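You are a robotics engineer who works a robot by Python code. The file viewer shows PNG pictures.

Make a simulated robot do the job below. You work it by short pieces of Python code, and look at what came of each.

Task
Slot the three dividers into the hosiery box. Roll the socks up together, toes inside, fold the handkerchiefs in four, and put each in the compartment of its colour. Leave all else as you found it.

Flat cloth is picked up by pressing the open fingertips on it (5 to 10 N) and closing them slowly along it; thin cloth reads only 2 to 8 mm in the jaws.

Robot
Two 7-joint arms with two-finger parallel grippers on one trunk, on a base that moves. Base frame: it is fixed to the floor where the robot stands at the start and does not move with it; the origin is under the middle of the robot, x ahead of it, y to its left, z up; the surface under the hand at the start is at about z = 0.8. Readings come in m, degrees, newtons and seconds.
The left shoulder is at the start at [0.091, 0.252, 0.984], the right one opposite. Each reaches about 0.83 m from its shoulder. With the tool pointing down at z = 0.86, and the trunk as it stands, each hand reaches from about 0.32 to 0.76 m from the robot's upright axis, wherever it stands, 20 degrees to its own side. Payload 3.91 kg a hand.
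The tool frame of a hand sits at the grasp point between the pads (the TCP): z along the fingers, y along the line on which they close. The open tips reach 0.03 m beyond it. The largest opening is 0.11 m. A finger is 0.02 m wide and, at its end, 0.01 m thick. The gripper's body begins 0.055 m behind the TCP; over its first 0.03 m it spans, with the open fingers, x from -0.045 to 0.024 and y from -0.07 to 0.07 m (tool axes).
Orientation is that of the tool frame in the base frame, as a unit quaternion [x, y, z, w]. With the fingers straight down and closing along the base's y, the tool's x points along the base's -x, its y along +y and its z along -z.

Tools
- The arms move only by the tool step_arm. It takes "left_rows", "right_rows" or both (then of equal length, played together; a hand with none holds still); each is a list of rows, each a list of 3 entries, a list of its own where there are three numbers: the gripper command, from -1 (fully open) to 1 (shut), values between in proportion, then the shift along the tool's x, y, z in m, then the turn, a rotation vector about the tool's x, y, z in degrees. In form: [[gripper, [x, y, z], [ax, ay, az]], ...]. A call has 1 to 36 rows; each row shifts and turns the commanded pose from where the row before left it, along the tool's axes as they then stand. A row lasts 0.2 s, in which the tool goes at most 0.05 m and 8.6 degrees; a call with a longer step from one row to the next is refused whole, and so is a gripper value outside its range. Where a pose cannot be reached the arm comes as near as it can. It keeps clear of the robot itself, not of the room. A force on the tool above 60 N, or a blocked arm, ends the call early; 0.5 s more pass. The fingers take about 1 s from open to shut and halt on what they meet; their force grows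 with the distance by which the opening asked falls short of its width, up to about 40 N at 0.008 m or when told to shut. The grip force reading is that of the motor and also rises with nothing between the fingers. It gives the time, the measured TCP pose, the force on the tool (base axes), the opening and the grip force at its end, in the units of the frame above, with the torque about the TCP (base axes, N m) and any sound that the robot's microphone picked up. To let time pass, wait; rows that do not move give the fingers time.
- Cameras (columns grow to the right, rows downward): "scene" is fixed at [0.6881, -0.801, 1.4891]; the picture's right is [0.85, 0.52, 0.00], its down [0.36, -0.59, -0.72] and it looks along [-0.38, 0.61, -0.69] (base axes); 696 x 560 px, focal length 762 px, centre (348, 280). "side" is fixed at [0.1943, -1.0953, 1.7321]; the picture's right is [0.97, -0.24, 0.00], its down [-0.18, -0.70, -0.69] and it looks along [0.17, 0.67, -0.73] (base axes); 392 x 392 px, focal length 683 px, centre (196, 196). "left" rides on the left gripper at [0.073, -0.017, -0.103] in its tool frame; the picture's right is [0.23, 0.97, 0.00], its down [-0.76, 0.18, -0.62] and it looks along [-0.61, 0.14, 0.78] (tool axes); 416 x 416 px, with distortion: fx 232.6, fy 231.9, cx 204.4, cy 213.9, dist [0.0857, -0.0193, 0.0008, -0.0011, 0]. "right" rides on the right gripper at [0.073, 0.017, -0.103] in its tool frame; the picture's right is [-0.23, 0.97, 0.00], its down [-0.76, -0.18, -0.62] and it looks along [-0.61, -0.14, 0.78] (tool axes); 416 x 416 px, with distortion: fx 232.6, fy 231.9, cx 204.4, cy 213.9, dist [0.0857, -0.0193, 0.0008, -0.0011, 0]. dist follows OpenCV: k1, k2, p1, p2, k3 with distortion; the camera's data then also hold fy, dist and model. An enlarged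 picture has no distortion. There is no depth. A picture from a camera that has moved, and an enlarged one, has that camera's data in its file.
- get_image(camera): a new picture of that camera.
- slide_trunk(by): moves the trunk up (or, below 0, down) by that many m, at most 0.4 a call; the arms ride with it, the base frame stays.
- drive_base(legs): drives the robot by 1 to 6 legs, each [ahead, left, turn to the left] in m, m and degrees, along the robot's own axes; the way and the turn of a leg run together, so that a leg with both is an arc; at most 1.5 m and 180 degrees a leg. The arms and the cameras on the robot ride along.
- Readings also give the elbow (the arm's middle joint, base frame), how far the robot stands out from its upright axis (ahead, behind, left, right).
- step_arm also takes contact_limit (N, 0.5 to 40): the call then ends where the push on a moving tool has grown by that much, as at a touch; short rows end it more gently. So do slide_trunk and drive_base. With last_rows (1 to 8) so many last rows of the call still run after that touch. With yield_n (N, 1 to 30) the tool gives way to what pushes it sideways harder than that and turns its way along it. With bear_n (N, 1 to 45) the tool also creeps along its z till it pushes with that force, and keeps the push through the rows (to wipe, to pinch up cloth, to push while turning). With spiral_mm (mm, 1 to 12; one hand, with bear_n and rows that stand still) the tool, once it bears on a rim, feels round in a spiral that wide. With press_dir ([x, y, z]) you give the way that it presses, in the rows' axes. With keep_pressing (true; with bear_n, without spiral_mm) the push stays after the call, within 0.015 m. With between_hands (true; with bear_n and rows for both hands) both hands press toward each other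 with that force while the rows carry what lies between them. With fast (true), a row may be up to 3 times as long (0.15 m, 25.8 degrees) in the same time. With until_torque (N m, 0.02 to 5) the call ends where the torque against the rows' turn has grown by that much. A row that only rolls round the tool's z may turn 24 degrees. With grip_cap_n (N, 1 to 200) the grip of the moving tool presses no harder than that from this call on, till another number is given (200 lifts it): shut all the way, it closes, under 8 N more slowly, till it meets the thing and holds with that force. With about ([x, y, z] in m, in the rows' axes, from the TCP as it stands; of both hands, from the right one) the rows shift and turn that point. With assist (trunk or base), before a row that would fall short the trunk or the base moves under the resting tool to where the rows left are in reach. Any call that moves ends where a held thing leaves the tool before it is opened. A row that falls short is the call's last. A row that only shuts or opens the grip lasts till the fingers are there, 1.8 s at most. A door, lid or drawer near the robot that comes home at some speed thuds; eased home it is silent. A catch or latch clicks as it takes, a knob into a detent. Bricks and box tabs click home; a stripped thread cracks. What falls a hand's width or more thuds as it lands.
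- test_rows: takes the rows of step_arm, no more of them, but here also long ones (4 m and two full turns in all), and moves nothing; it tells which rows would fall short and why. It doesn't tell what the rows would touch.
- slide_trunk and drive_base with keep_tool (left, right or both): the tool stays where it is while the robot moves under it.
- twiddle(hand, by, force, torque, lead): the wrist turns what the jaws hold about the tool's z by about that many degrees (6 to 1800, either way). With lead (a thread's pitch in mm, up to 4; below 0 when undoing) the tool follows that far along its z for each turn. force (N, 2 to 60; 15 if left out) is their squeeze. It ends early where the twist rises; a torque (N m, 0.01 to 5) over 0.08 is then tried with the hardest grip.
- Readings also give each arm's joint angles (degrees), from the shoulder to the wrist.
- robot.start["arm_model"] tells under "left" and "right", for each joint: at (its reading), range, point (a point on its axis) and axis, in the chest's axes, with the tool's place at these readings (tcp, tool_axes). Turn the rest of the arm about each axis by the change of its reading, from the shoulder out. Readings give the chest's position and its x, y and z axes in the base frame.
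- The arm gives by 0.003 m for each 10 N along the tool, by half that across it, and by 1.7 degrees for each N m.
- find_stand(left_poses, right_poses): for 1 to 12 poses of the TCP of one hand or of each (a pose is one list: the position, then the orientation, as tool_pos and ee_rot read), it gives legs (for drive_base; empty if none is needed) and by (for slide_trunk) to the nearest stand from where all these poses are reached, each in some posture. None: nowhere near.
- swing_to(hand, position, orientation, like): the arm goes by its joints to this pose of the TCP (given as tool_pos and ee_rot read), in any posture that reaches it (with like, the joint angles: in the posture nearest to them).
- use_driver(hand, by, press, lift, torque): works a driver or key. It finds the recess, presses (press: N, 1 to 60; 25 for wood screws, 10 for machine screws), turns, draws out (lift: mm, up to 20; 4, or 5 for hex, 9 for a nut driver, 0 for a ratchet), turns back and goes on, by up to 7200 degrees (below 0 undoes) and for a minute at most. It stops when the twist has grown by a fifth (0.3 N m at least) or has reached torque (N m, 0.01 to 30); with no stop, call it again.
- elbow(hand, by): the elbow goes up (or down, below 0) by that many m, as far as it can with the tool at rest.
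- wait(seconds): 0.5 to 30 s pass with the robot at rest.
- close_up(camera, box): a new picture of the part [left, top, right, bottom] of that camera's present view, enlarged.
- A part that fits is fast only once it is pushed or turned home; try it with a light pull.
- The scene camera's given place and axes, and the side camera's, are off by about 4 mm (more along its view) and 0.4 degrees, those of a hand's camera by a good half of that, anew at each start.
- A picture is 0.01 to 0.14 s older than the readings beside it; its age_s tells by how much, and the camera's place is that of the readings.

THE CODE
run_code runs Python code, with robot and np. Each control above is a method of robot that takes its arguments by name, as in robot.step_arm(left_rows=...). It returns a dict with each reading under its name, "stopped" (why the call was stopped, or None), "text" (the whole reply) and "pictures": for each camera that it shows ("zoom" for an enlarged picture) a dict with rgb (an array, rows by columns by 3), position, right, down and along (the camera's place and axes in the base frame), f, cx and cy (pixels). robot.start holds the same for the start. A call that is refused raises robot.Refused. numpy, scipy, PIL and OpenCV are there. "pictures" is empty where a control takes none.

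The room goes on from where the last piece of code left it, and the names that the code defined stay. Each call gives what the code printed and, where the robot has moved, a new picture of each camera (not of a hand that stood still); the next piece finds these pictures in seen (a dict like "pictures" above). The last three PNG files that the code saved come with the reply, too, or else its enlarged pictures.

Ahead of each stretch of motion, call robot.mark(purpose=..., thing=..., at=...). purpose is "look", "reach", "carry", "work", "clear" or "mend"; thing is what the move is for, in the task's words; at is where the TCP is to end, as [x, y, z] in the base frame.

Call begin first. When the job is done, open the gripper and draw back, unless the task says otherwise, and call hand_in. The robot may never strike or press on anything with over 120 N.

Request:
begin()

```text
The code runs in /workdir/runs/start0.
time_s: 0.0
left_tool_pos: [0.4986, -0.0298, 0.9957]
left_ee_rot: [-0.004, 1.0, 0.003, -0.003]
left_force: [0.0, 0.0, 0.0]
left_wrist_torque: [0.0, 0.0, 0.0]
left_grip_width: 0.11
left_finger_force: 0.0
left_joint angles: [151.7, 5.3, -88.3, 77.6, 114.0, -99.3, 75.0]
left_elbow: [0.3929, 0.253, 1.126]
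right_tool_pos: [0.3669, -0.4688, 1.0577]
right_ee_rot: [-0.004, 1.0, -0.001, 0.001]
right_force: [0.0, 0.0, 0.0]
right_wrist_torque: [0.0, 0.0, 0.0]
right_grip_width: 0.11
right_finger_force: 0.1
right_joint angles: [51.7, 128.6, 1.4, 104.8, 131.0, -96.6, 12.0]
right_elbow: [0.066, -0.5119, 1.1919]
trunk travel left (down, up): [-0.242, 0.272]
robot x, y, heading: [-0.0007, 0.0003, -0.0]
stands out: [0.54, 0.32, 0.32, 0.59]
chest position: [0.0753, 0.0, 0.9955]
chest axes: [[0.8026, 0.0, -0.5965], [0.0, 1.0, 0.0], [0.5965, 0.0, 0.8026]]
at 0 s; pictures: scene, right, left, side
```

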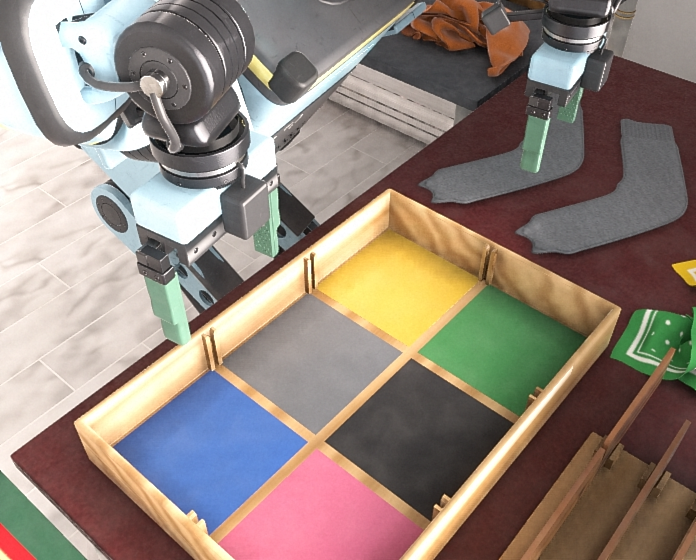

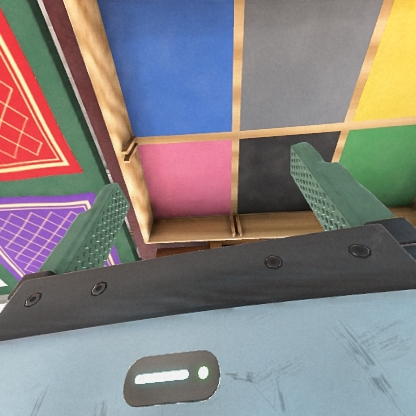

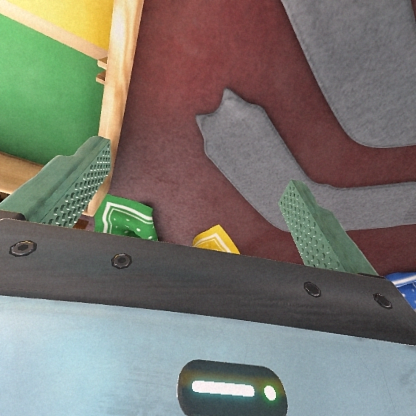

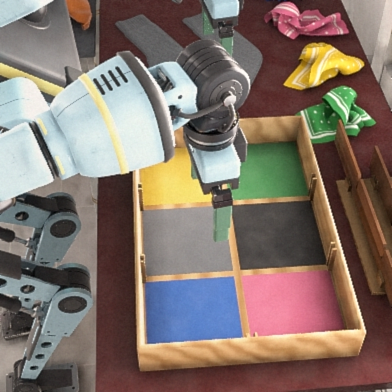

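```python
import numpy as np, cv2
from PIL import Image
print(robot.start.keys())
for k,v in robot.start['pictures'].items():
    print(k,{a:(b if a!='rgb' else b.shape) for a,b in v.items()})
print(robot.start['arm_model'])
r=robot.close_up(camera='side',box=[196,0,392,196])
r=robot.close_up(camera='side',box=[260,110,392,310])
r=robot.close_up(camera='scene',box=[480,290,696,560])
print(r['pictures']['zoom'].keys(), r['pictures']['zoom']['rgb'].shape)
```

```text
dict_keys(['stopped', 'text', 'time_s', 'left_tool_pos', 'left_ee_rot', 'left_force', 'left_wrist_torque', 'left_grip_width', 'left_finger_force', 'left_joint angles', 'left_elbow', 'right_tool_pos', 'right_ee_rot', 'right_force', 'right_wrist_torque', 'right_grip_width', 'right_finger_force', 'right_joint angles', 'right_elbow', 'trunk travel left (down, up)', 'robot x, y, heading', 'stands out', 'chest position', 'chest axes', 'pictures', 'arm_model'])
scene {'position': array([ 0.6881, -0.801 ,  1.4891]), 'right': array([0.8523, 0.5231, 0.    ]), 'down': array([ 0.3632, -0.5918, -0.7196]), 'along': array([-0.3764,  0.6133, -0.6943]), 'f': 762.0, 'cx': 348.0, 'cy': 280.0, 'age_s': 0.101, 'rgb': (560, 696, 3)}
right {'position': array([ 0.2927, -0.4523,  1.1598]), 'right': array([ 0.2209,  0.9753, -0.0024]), 'down': array([ 0.7608, -0.1708,  0.6261]), 'along': array([ 0.6103, -0.1402, -0.7797]), 'f': 232.6, 'cx': 204.4, 'cy': 213.9, 'fy': 231.9, 'dist': array([ 0.0857, -0.0193,  0.0008, -0.0011,  0.    ]), 'model': 'radial', 'age_s': 0.087, 'rgb': (416, 416, 3)}
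left {'position': array([ 0.4268, -0.0475,  1.0983]), 'right': array([-0.2334,  0.9724,  0.0065]), 'down': array([0.7637, 0.1792, 0.6202]), 'along': array([ 0.6019,  0.1497, -0.7844]), 'f': 232.6, 'cx': 204.4, 'cy': 213.9, 'fy': 231.9, 'dist': array([ 0.0857, -0.0193,  0.0008, -0.0011,  0.    ]), 'model': 'radial', 'age_s': 0.079, 'rgb': (416, 416, 3)}
side {'position': array([ 0.1943, -1.0953,  1.7321]), 'right': array([ 0.9696, -0.2447,  0.    ]), 'down': array([-0.1775, -0.7036, -0.6881]), 'along': array([ 0.1683,  0.6672, -0.7256]), 'f': 682.9, 'cx': 196.0, 'cy': 196.0, 'age_s': 0.11, 'rgb': (392, 392, 3)}
{'left': {'at': [151.71, 5.27, -88.32, 77.64, 114.02, -99.32, 75.02], 'range': [[-66.0, 170.0], [-23.0, 147.0], [-147.0, 147.0], [2.0, 144.0], [-164.0, 164.0], [-115.0, 115.0], [-172.0, 172.0]], 'point': [[0.02, 0.182, 0.0], [0.02, 0.252, 0.0], [0.0671, 0.2612, 0.0875], [0.1776, 0.2527, 0.2946], [0.203, 0.1682, 0.3473], [0.2277, -0.0308, 0.4059], [0.2602, -0.0305, 0.3615]], 'axis': [[0.0, -1.0, 0.0], [-0.8805, 0.0, 0.474], [-0.472, -0.0919, -0.8768], [0.8814, -0.0292, -0.4714], [-0.1184, 0.9526, -0.2804], [-0.7765, -0.2648, -0.5718], [-0.5916, -0.0062, 0.8062]], 'slides': [False, False, False, False, False, False, False], 'tcp': [0.3401, -0.0296, 0.2527], 'tool_axes': [[-0.8062, -0.0066, -0.5916], [-0.009, 1.0, 0.0011], [0.5916, 0.0062, -0.8062]]}, 'right': {'at': [51.7, 128.58, 1.42, 104.75, 130.96, -96.57, 12.04], 'range': [[-66.0, 170.0], [-23.0, 147.0], [-147.0, 147.0], [2.0, 144.0], [-164.0, 164.0], [-115.0, 115.0], [-172.0, 172.0]], 'point': [[0.02, -0.182, 0.0], [0.02, -0.252, 0.0], [-0.0289, -0.3301, 0.0386], [-0.1247, -0.5117, 0.1525], [-0.0646, -0.5132, 0.2359], [0.0835, -0.4685, 0.3762], [0.1164, -0.4687, 0.3322]], 'axis': [[0.0, -1.0, 0.0], [-0.6198, 0.0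, -0.7848], [-0.4894, -0.7818, 0.3865], [-0.6287, 0.6234, 0.4649], [0.7091, 0.214, 0.6719], [0.1709, -0.9766, 0.1307], [0.5984, -0.0025, -0.8012]], 'slides': [False, False, False, False, False, False, False], 'tcp': [0.1972, -0.469, 0.224], 'tool_axes': [[-0.8012, -0.0068, -0.5984], [-0.004, 1.0, -0.006], [0.5984, -0.0025, -0.8012]]}}
dict_keys(['position', 'right', 'down', 'along', 'f', 'cx', 'cy', 'age_s', 'rgb']) (560, 696, 3)
at 0 s; pictures: 002_zoom.png, 003_zoom.png, 004_zoom.png
```

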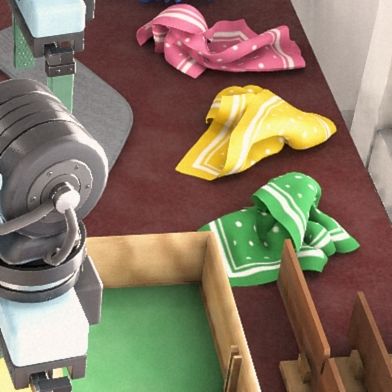

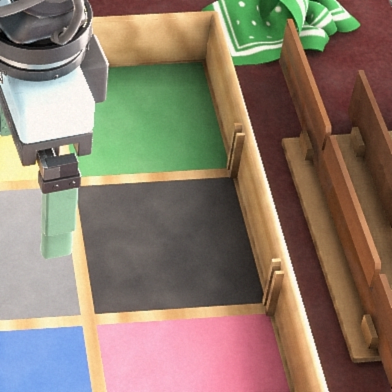

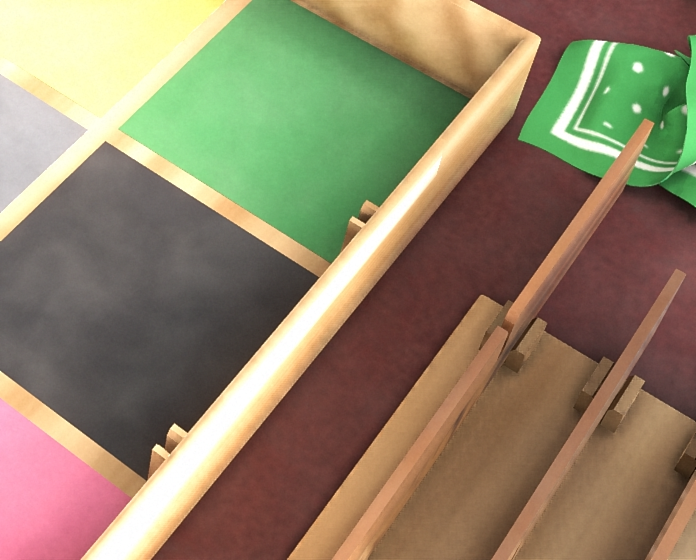

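```python
from scipy.spatial.transform import Rotation as R
def ray(c,u,v):
    if 'dist' in c and c.get('dist') is not None:
        K=np.array([[c['f'],0,c['cx']],[0,c.get('fy',c['f']),c['cy']],[0,0,1]])
        x,y=cv2.undistortPoints(np.array([[[u,v]]],float),K,np.array(c['dist'],float))[0,0]
    else:
        x=(u-c['cx'])/c['f']; y=(v-c['cy'])/c.get('fy',c['f'])
    d=np.array(c['right'])*x+np.array(c['down'])*y+np.array(c['along'])
    return np.array(c['position']),d/np.linalg.norm(d)
def onz(c,u,v,z):
    p,d=ray(c,u,v); return p+d*(z-p[2])/d[2]
def onplane(c,u,v,p0,n):
    p,d=ray(c,u,v); n=np.array(n,float); return p+d*((np.array(p0)-p)@n)/(d@n)
def proj(c,P):
    P=np.atleast_2d(np.array(P,float))-np.array(c['position'])
    X=P@np.array(c['right']);Y=P@np.array(c['down']);Z=P@np.array(c['along'])
    x=X/Z;y=Y/Z
    if 'dist' in c and c.get('dist') is not None:
        k1,k2,p1,p2,k3=c['dist'];r2=x*x+y*y
        s=1+k1*r2+k2*r2*r2+k3*r2**3
        x,y=x*s+2*p1*x*y+p2*(r2+2*x*x), y*s+p1*(r2+2*y*y)+2*p2*x*y
    return np.stack([c['f']*x+c['cx'],c.get('fy',c['f'])*y+c['cy']],1)
def tri(*obs):
    A=np.zeros((3,3));b=np.zeros(3);rs=[]
    for c,u,v in obs:
        p,d=ray(c,u,v);M=np.eye(3)-np.outer(d,d);A+=M;b+=M@p;rs.append((p,d))
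    X=np.linalg.solve(A,b)
    return X,[round(float(np.linalg.norm(np.cross(X-p,d))),4) for p,d in rs]
def save(img,name,s=1):
    im=Image.fromarray(np.asarray(img).astype(np.uint8))
    if s!=1: im=im.resize((int(im.width*s),int(im.height*s)),Image.LANCZOS)
    im.save(name)
def ortho(c,x0,x1,y0,y1,z,res=0.001,grid=0.05):
    # top view: image up = +x, image left = +y
    xs=np.arange(x1,x0,-res);ys=np.arange(y1,y0,-res)
    X,Y=np.meshgrid(xs,ys,indexing='ij')
    P=np.stack([X.ravel(),Y.ravel(),np.full(X.size,z)],1)
    uv=proj(c,P).astype(np.float32)
    Z=(P-np.array(c['position']))@np.array(c['along'])
    Pc=P-np.array(c['position']); rr=((Pc@np.array(c['right']))**2+(Pc@np.array(c['down']))**2)/Z**2
    uv[(Z<=0)|(rr>2.5)]=-100
    im=cv2.remap(np.ascontiguousarray(c['rgb']),uv[:,0].reshape(X.shape),uv[:,1].reshape(X.shape),cv2.INTER_CUBIC)
    if grid:
        ov=im.copy()
        for gx in np.arange(np.ceil(x0/grid)*grid,x1,grid):
            r=int(round((x1-gx)/res));cv2.line(ov,(0,r),(im.shape[1],r),(0,255,255),1)
        for gy in np.arange(np.ceil(y0/grid)*grid,y1,grid):
            r=int(round((y1-gy)/res));cv2.line(ov,(r,0),(r,im.shape[0]),(0,255,255),1)
        im=cv2.addWeighted(im,0.8,ov,0.2,0)
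        for gx in np.arange(np.ceil(x0/grid)*grid,x1,grid):
            r=int(round((x1-gx)/res));cv2.putText(im,'%.2f'%gx,(2,r-2),0,0.38,(255,255,255),1,cv2.LINE_AA)
        for gy in np.arange(np.ceil(y0/grid)*grid,y1,grid):
            r=int(round((y1-gy)/res));cv2.putText(im,'%.2f'%gy,(r+2,11),0,0.38,(255,255,255),1,cv2.LINE_AA)
    return im
S0=robot.start['pictures']
save(S0['scene']['rgb'],'a.png',2)
save(S0['side']['rgb'],'b.png',3)
save(np.hstack([S0['left']['rgb'],S0['right']['rgb']]),'c.png',2)
```

```text
at 0 s; pictures: a.png, b.png, c.png
```

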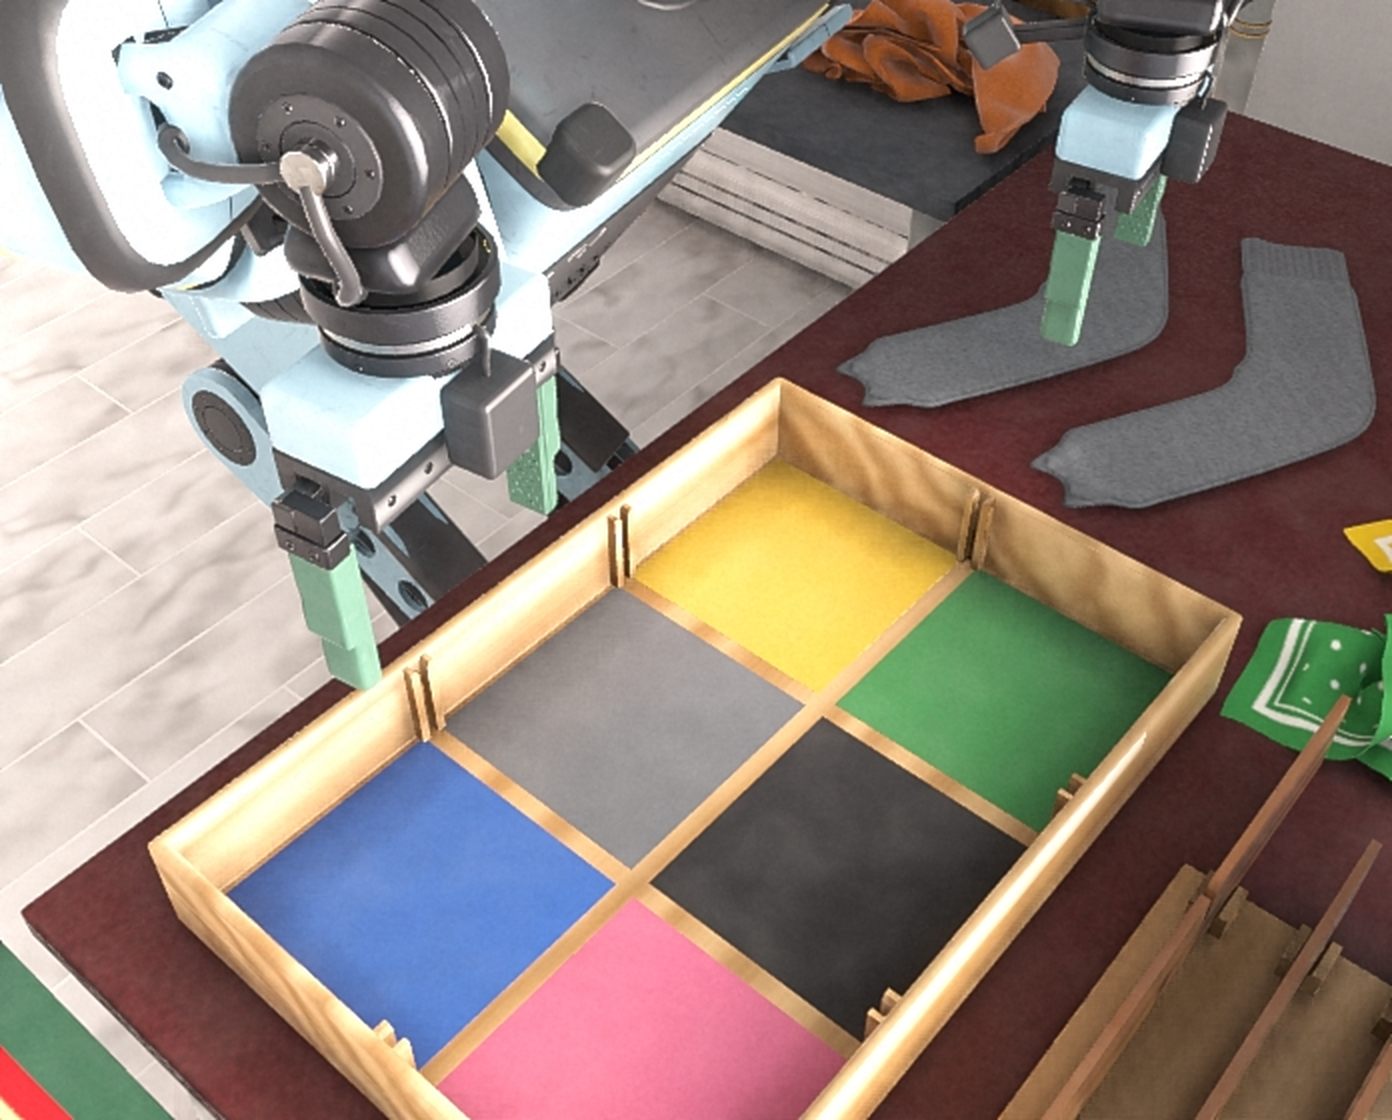

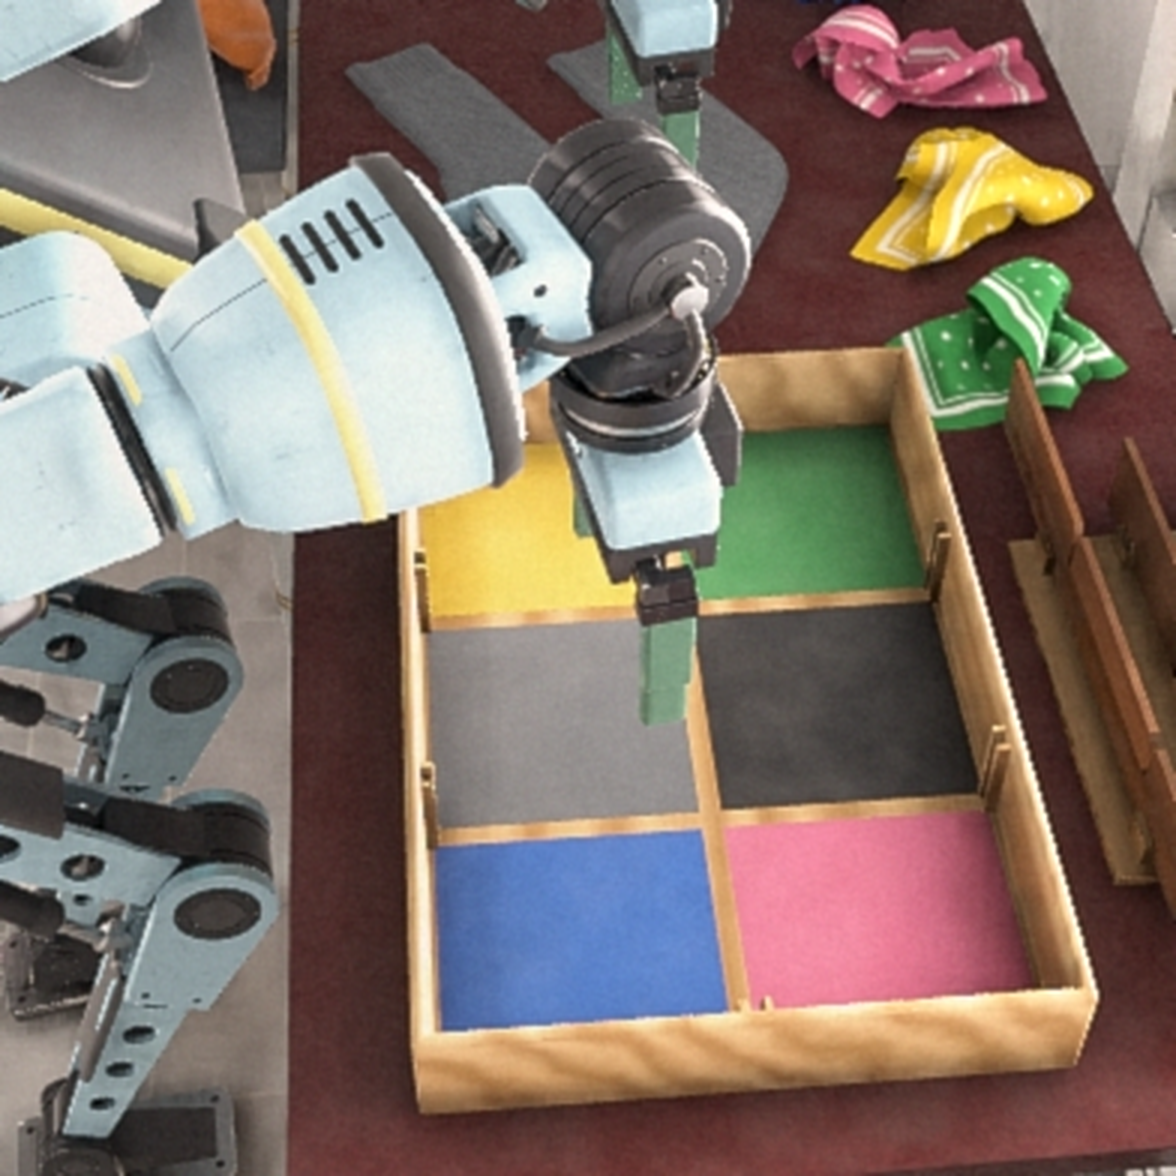

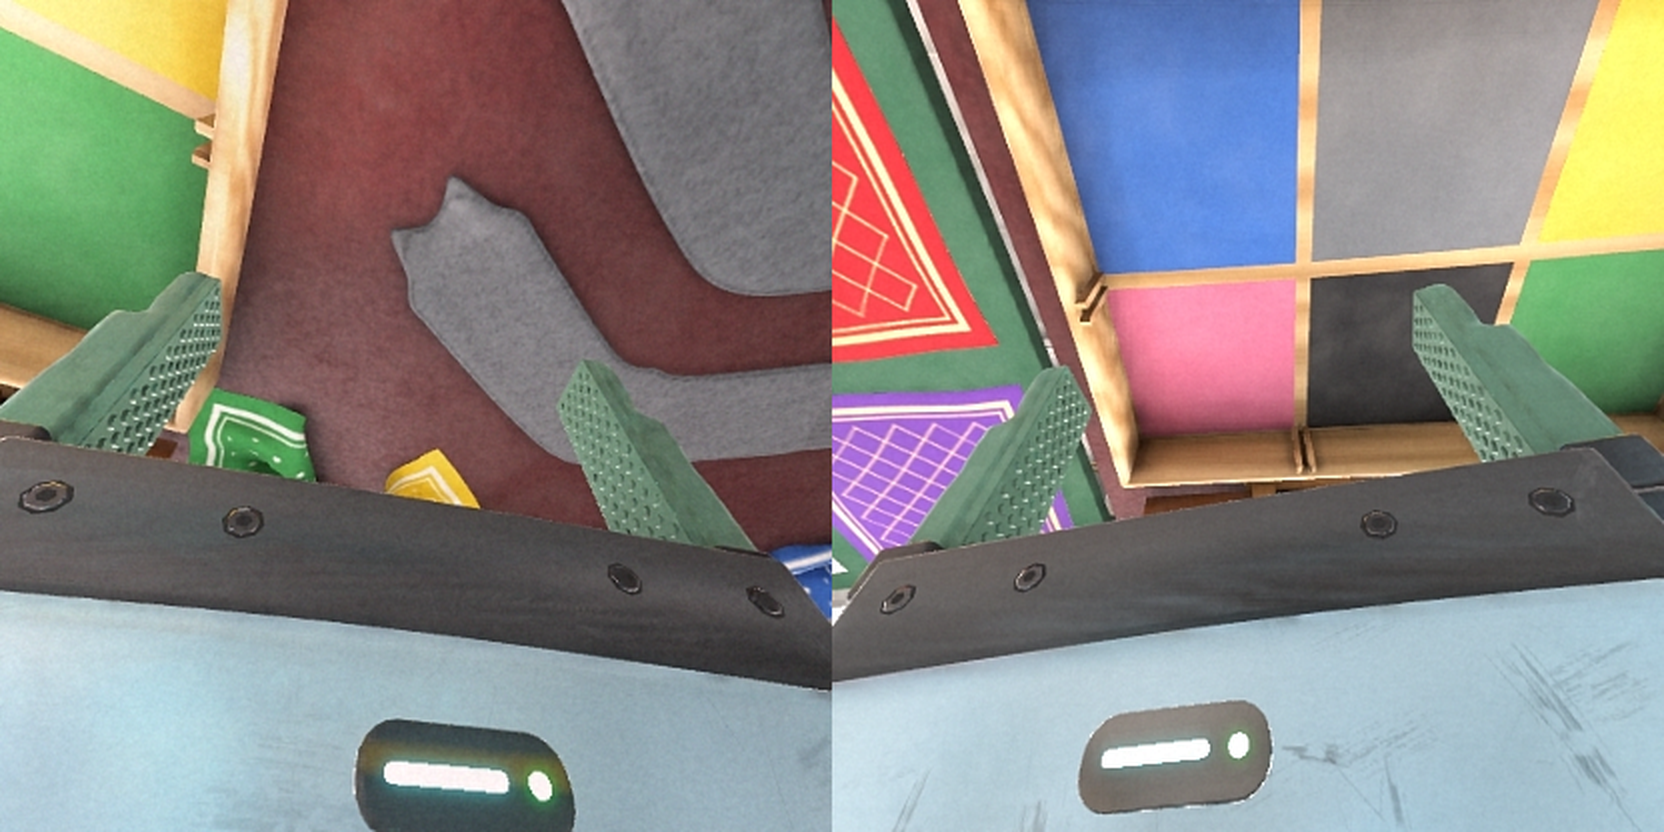

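```python
sc,sd,L0,R0=S0['scene'],S0['side'],S0['left'],S0['right']
save(ortho(sd,0.15,1.1,-0.7,0.7,0.8,res=0.001),'a.png')
save(ortho(sc,0.15,1.1,-0.7,0.7,0.8,res=0.001),'b.png')
save(ortho(L0,0.15,1.1,-0.7,0.7,0.8,res=0.001),'c.png')
# corners
print('top near-right',tri((sc,150/2,846/2),(sd,412/3,1040/3)))
print('top far-left',tri((sc,1243/2,617/2),(sd,912/3,346/3)))
print('blue inner',tri((sc,616/2,884/2),(sd,701/3,828/3),(R0,(1295-832)/2,264/2)))
print('pink inner',tri((sc,635/2,898/2),(sd,722/3,826/3),(R0,(1295-832)/2,280/2)))
print('green corner',tri((sc,1221/2,714/2),(sd,945/3,430/3)))
print('sock toe',tri((sc,1032/2,463/2),(L0,455/2,177/2)),tri((sc,1067/2,506/2),(L0,391/2,231/2)))
print('yellow corner',tri((sc,1343/2,531/2),(sd,851/3,258/3),(L0,440/2,449/2)))
print('long div end top',tri((sc,1347/2,697/2),(sd,1019/3,358/3)))
print('short div end top',tri((sc,1378/2,842/2),(sd,1130/3,440/3)))
print('rack corner',tri((sc,1187/2,864/2),(sd,1009/3,542/3)))
```

```text
top near-right (array([ 0.23817382, -0.57261415,  0.87812918]), [0.0035, 0.0035])
top far-left (array([ 0.64145617, -0.16371443,  0.89379146]), [0.0038, 0.0038])
blue inner (array([ 0.41953492, -0.44240845,  0.81955199]), [0.0049, 0.0059, 0.0013])
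pink inner (array([ 0.43170751, -0.4436897 ,  0.81843897]), [0.0047, 0.0054, 0.0011])
green corner (array([ 0.65091729, -0.20730497,  0.86027903]), [0.0057, 0.0057])
sock toe (array([ 0.47016882, -0.01025658,  0.82014398]), [0.0004, 0.0004]) (array([ 0.50532526, -0.03705564,  0.81796606]), [0.0004, 0.0004])
yellow corner (array([0.67076699, 0.03749419, 0.80813994]), [0.0067, 0.009, 0.0044])
long div end top (array([ 0.70420244, -0.1892917 ,  0.89151591]), [0.0036, 0.0036])
short div end top (array([ 0.74050579, -0.27509305,  0.89126139]), [0.0054, 0.0054])
rack corner (array([ 0.66588805, -0.28714511,  0.8324965 ]), [0.005, 0.005])
at 0 s; pictures: a.png, b.png, c.png
```

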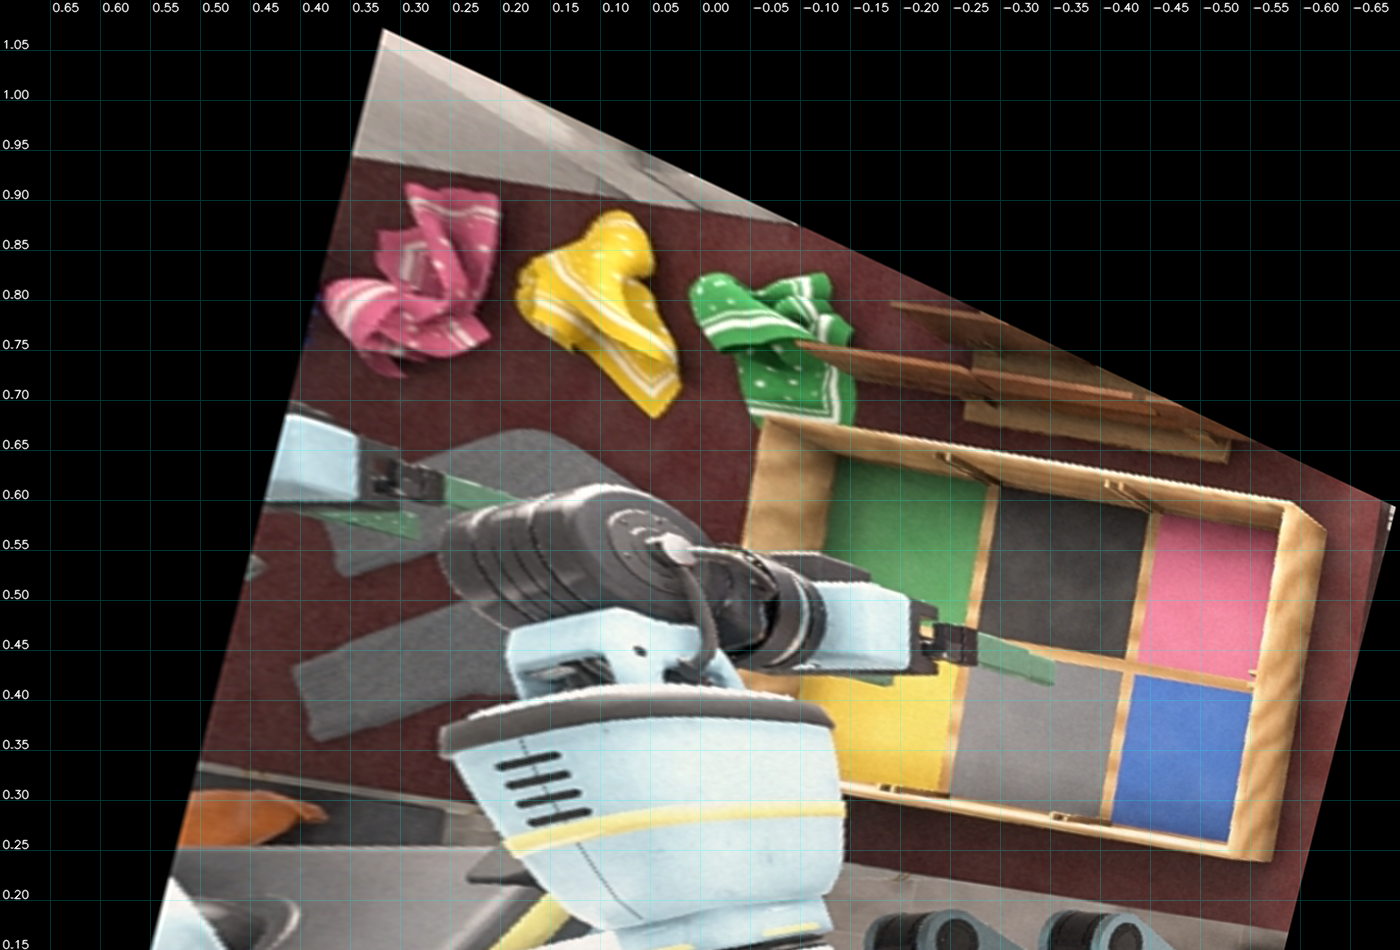

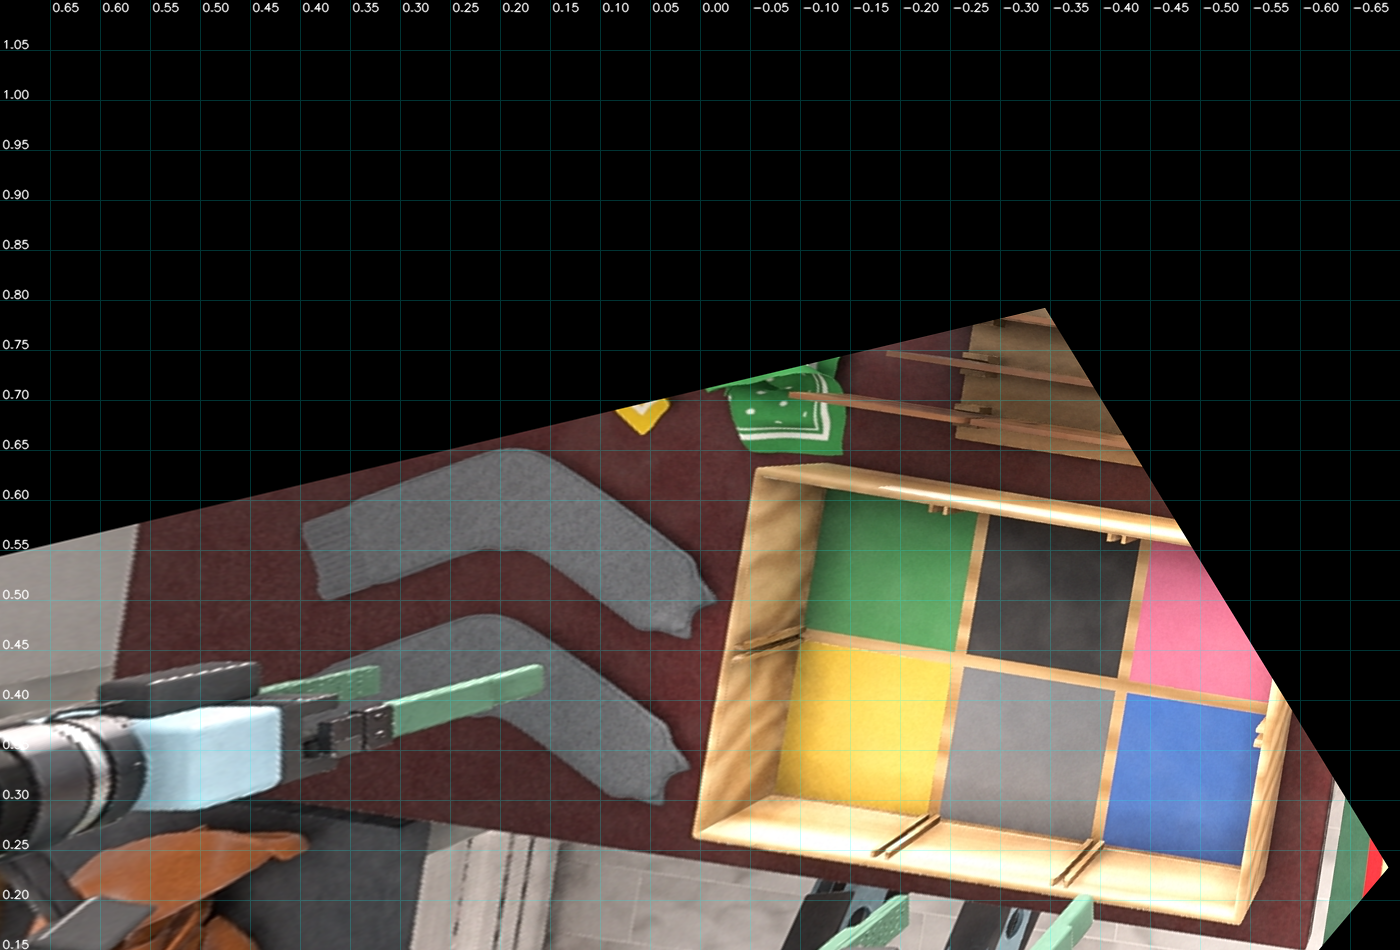

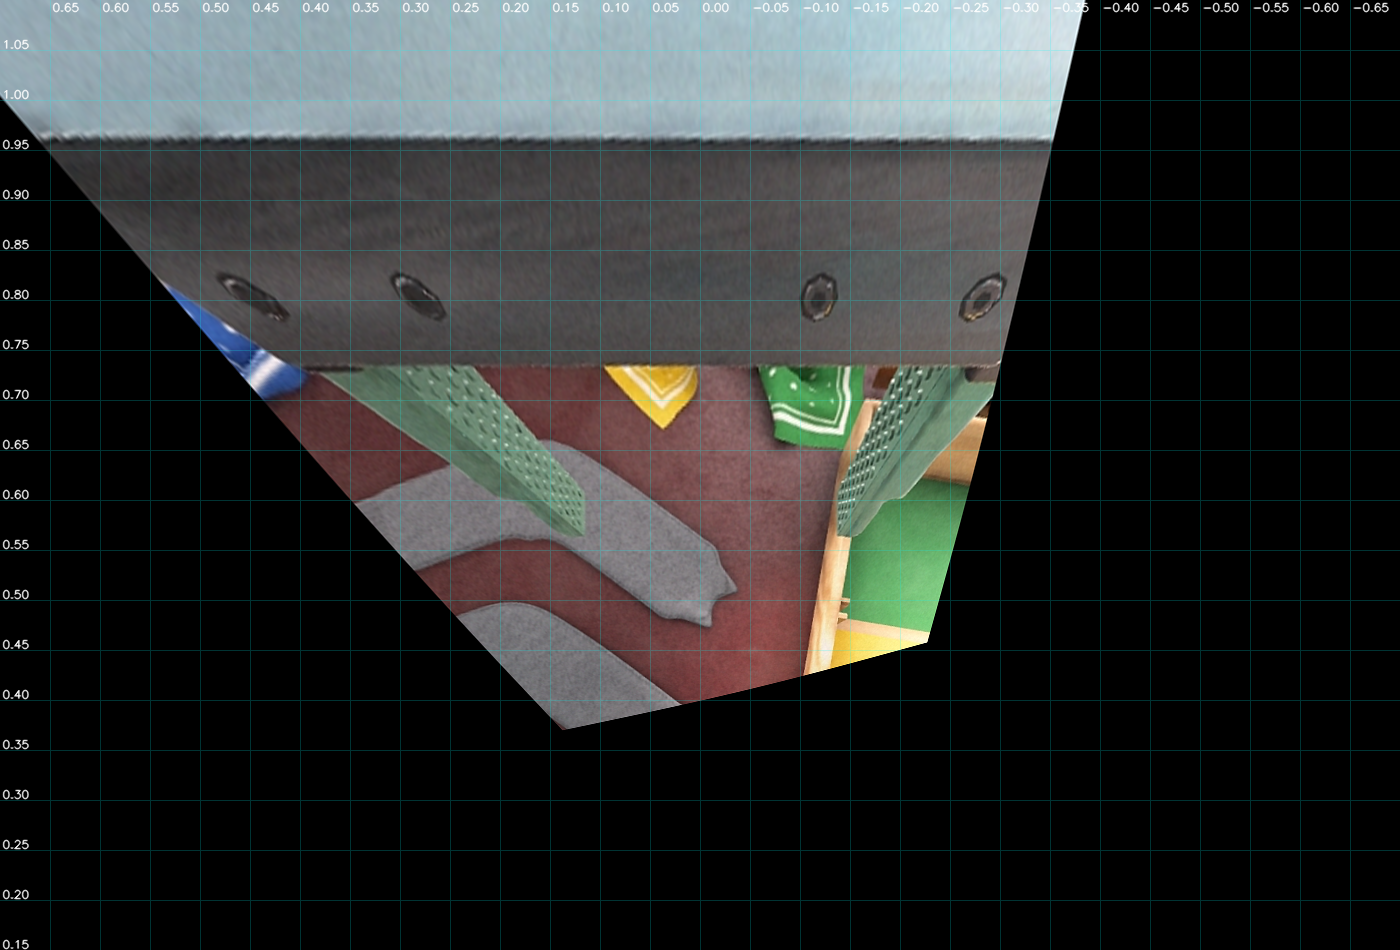

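```python
def zoom(cam,box):
    return robot.close_up(camera=cam,box=[int(b) for b in box])['pictures']['zoom']
z1=zoom('scene',[170,300,286,393]); z2=zoom('scene',[430,220,546,313]); z3=zoom('scene',[580,400,696,493]); z4=zoom('scene',[150,467,266,560])
save(np.vstack([np.hstack([z1['rgb'],z2['rgb']]),np.hstack([z3['rgb'],z4['rgb']])]),'a.png')
z5=zoom('side',[322,110,392,180]); z6=zoom('side',[322,170,392,240]); z7=zoom('side',[322,235,392,305]); z8=zoom('side',[215,300,285,370])
save(np.vstack([np.hstack([z5['rgb'],z6['rgb']]),np.hstack([z7['rgb'],z8['rgb']])]),'b.png',1.5)
z9=zoom('right',[100,115,170,185]); z10=zoom('right',[200,195,270,265]); z11=zoom('left',[70,35,140,105]); z12=zoom('right',[120,200,200,280])
save(np.vstack([np.hstack([z9['rgb'],z10['rgb']]),np.hstack([z11['rgb'],z12['rgb']])]),'c.png',1.5)
```

```text
at 0 s; pictures: a.png, b.png, c.png
```

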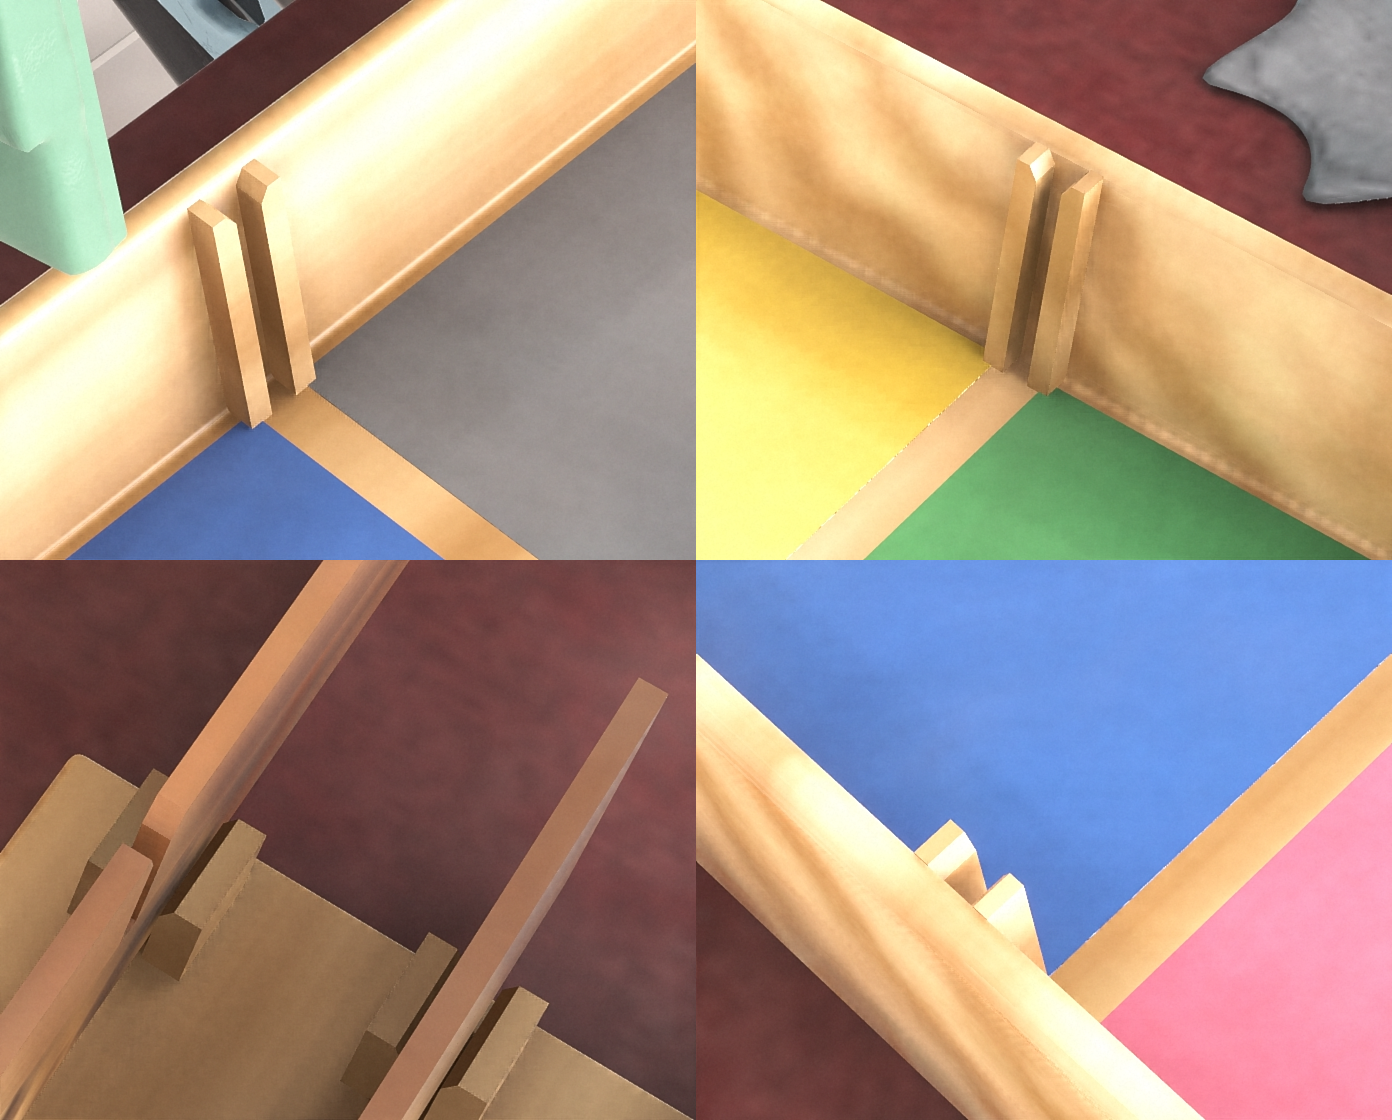

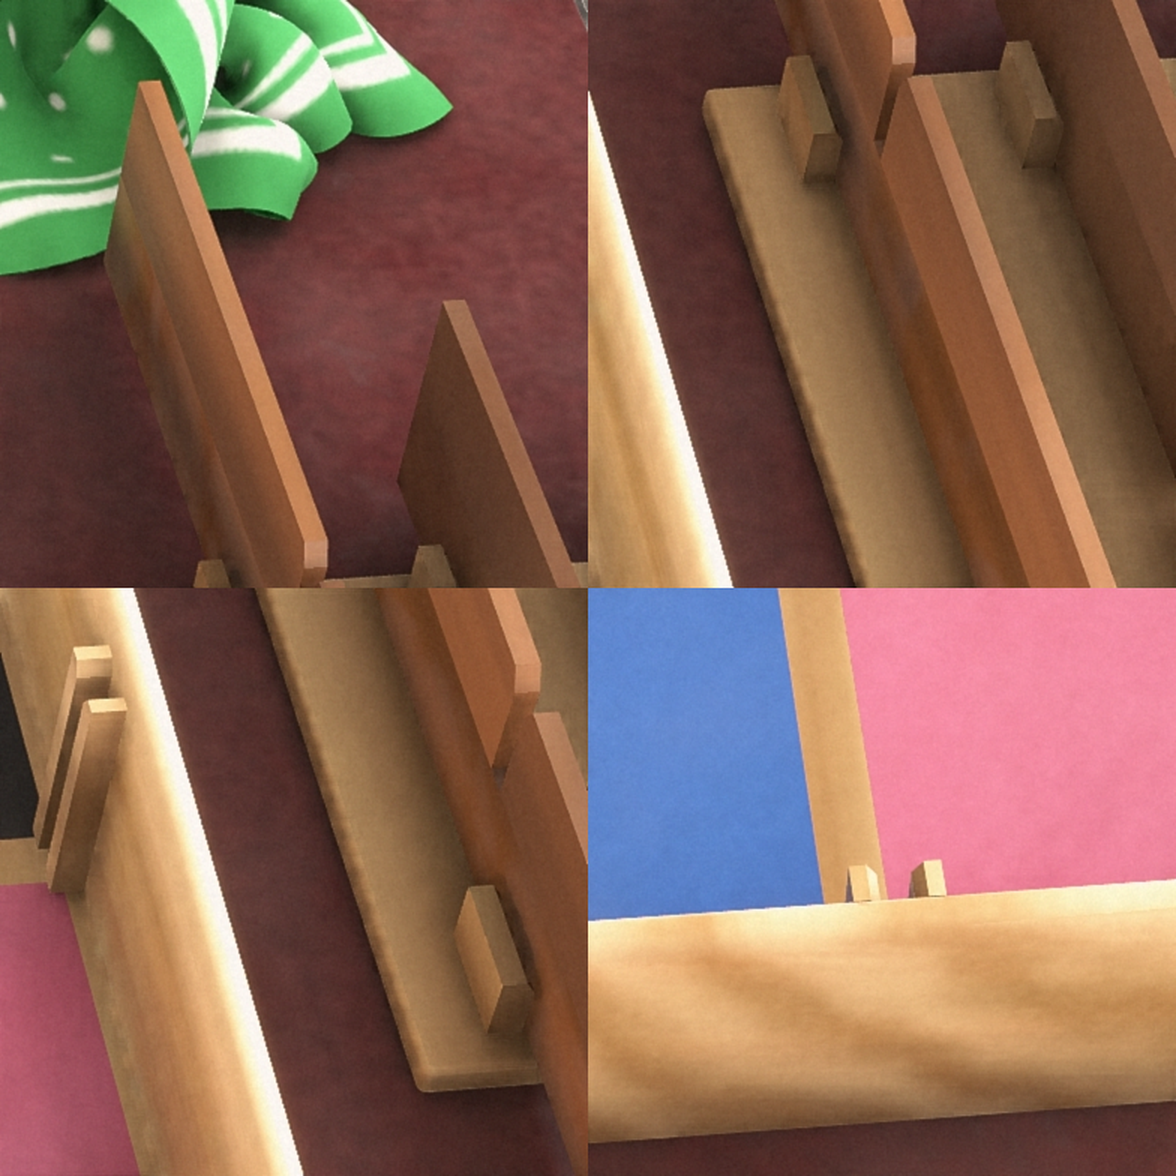

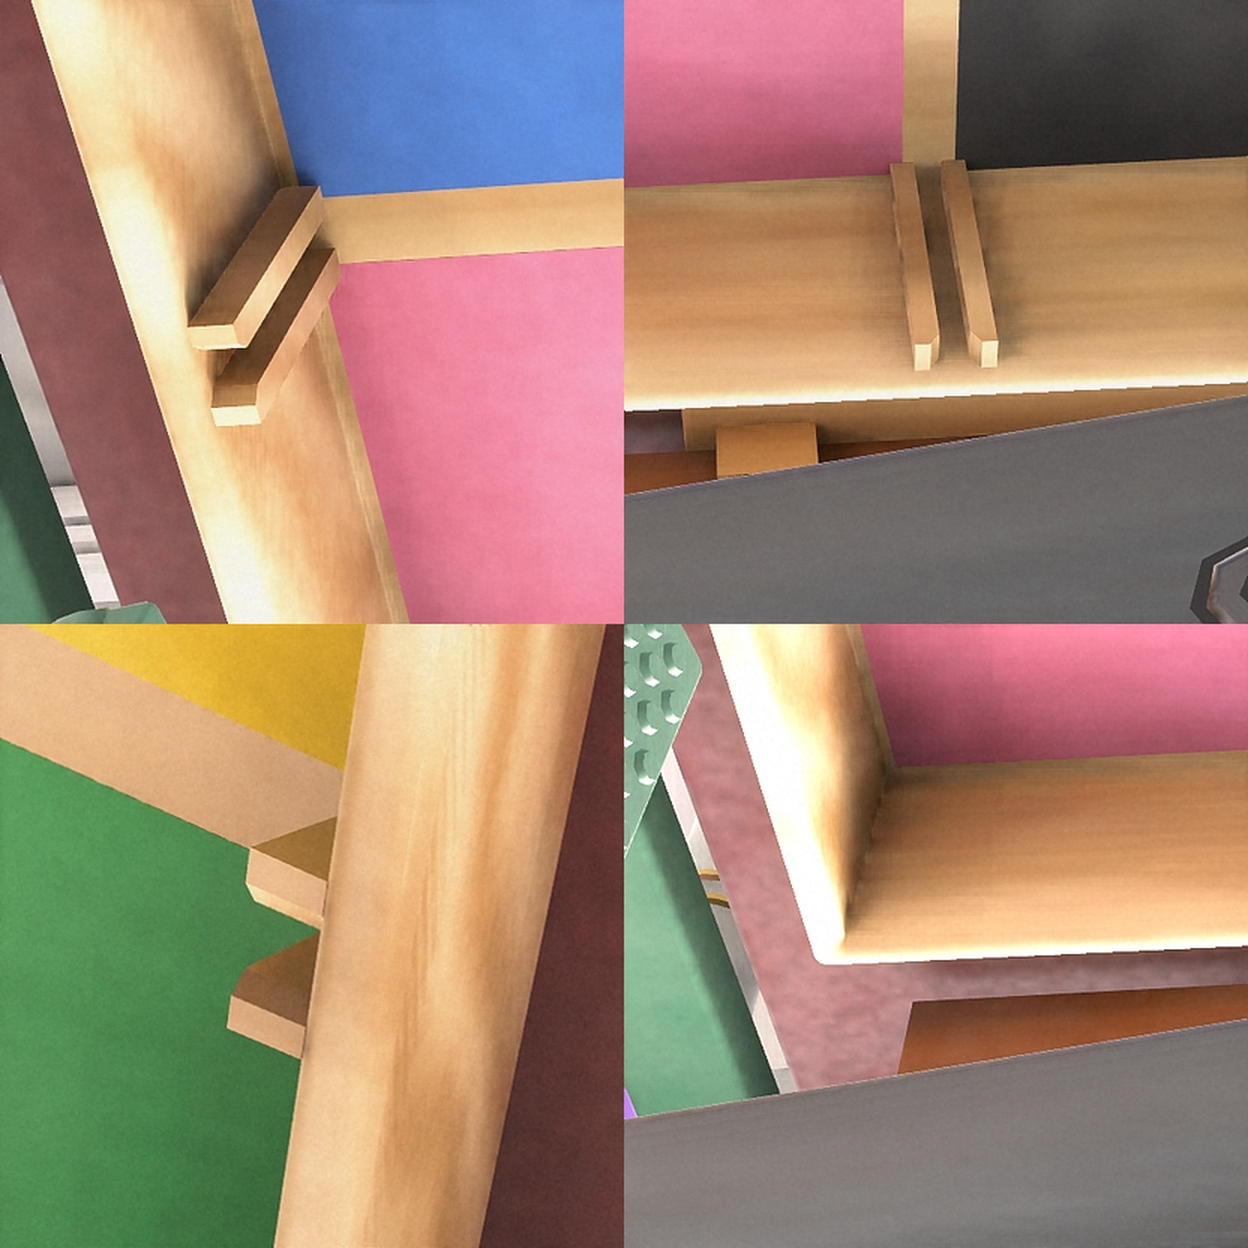

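```python
for z in (z1,z9): print({a:(b if a!='rgb' else b.shape) for a,b in z.items()})
import time
def tiles(cam,n,box=None):
    W,H={'scene':(696,560),'side':(392,392),'left':(416,416),'right':(416,416)}[cam]
    if box is None: box=[0,0,W,H]
    out=[]
    w=(box[2]-box[0])/n;h=(box[3]-box[1])/n
    for i in range(n):
        for j in range(n):
            b=[max(0,box[0]+j*w-3),max(0,box[1]+i*h-3),min(W,box[0]+(j+1)*w+3),min(H,box[1]+(i+1)*h+3)]
            out.append(zoom(cam,b))
    return out
t=time.time()
Tsc=tiles('scene',4); print(time.time()-t)
```

```text
{'position': array([ 0.6881, -0.801 ,  1.4891]), 'right': array([0.8523, 0.5231, 0.    ]), 'down': array([ 0.3632, -0.5918, -0.7196]), 'along': array([-0.3764,  0.6133, -0.6943]), 'f': 4571.9, 'cx': 1068.0, 'cy': -119.0, 'age_s': 0.101, 'rgb': (560, 696, 3)}
{'position': array([ 0.2927, -0.4523,  1.1598]), 'right': array([ 0.2209,  0.9753, -0.0024]), 'down': array([ 0.7608, -0.1708,  0.6261]), 'along': array([ 0.6103, -0.1402, -0.7797]), 'f': 1398.4, 'cx': 617.7, 'cy': 587.3, 'age_s': 0.087, 'rgb': (416, 416, 3)}
5.791855335235596
at 0 s; pictures: 030_zoom.png, 031_zoom.png, 032_zoom.png
```

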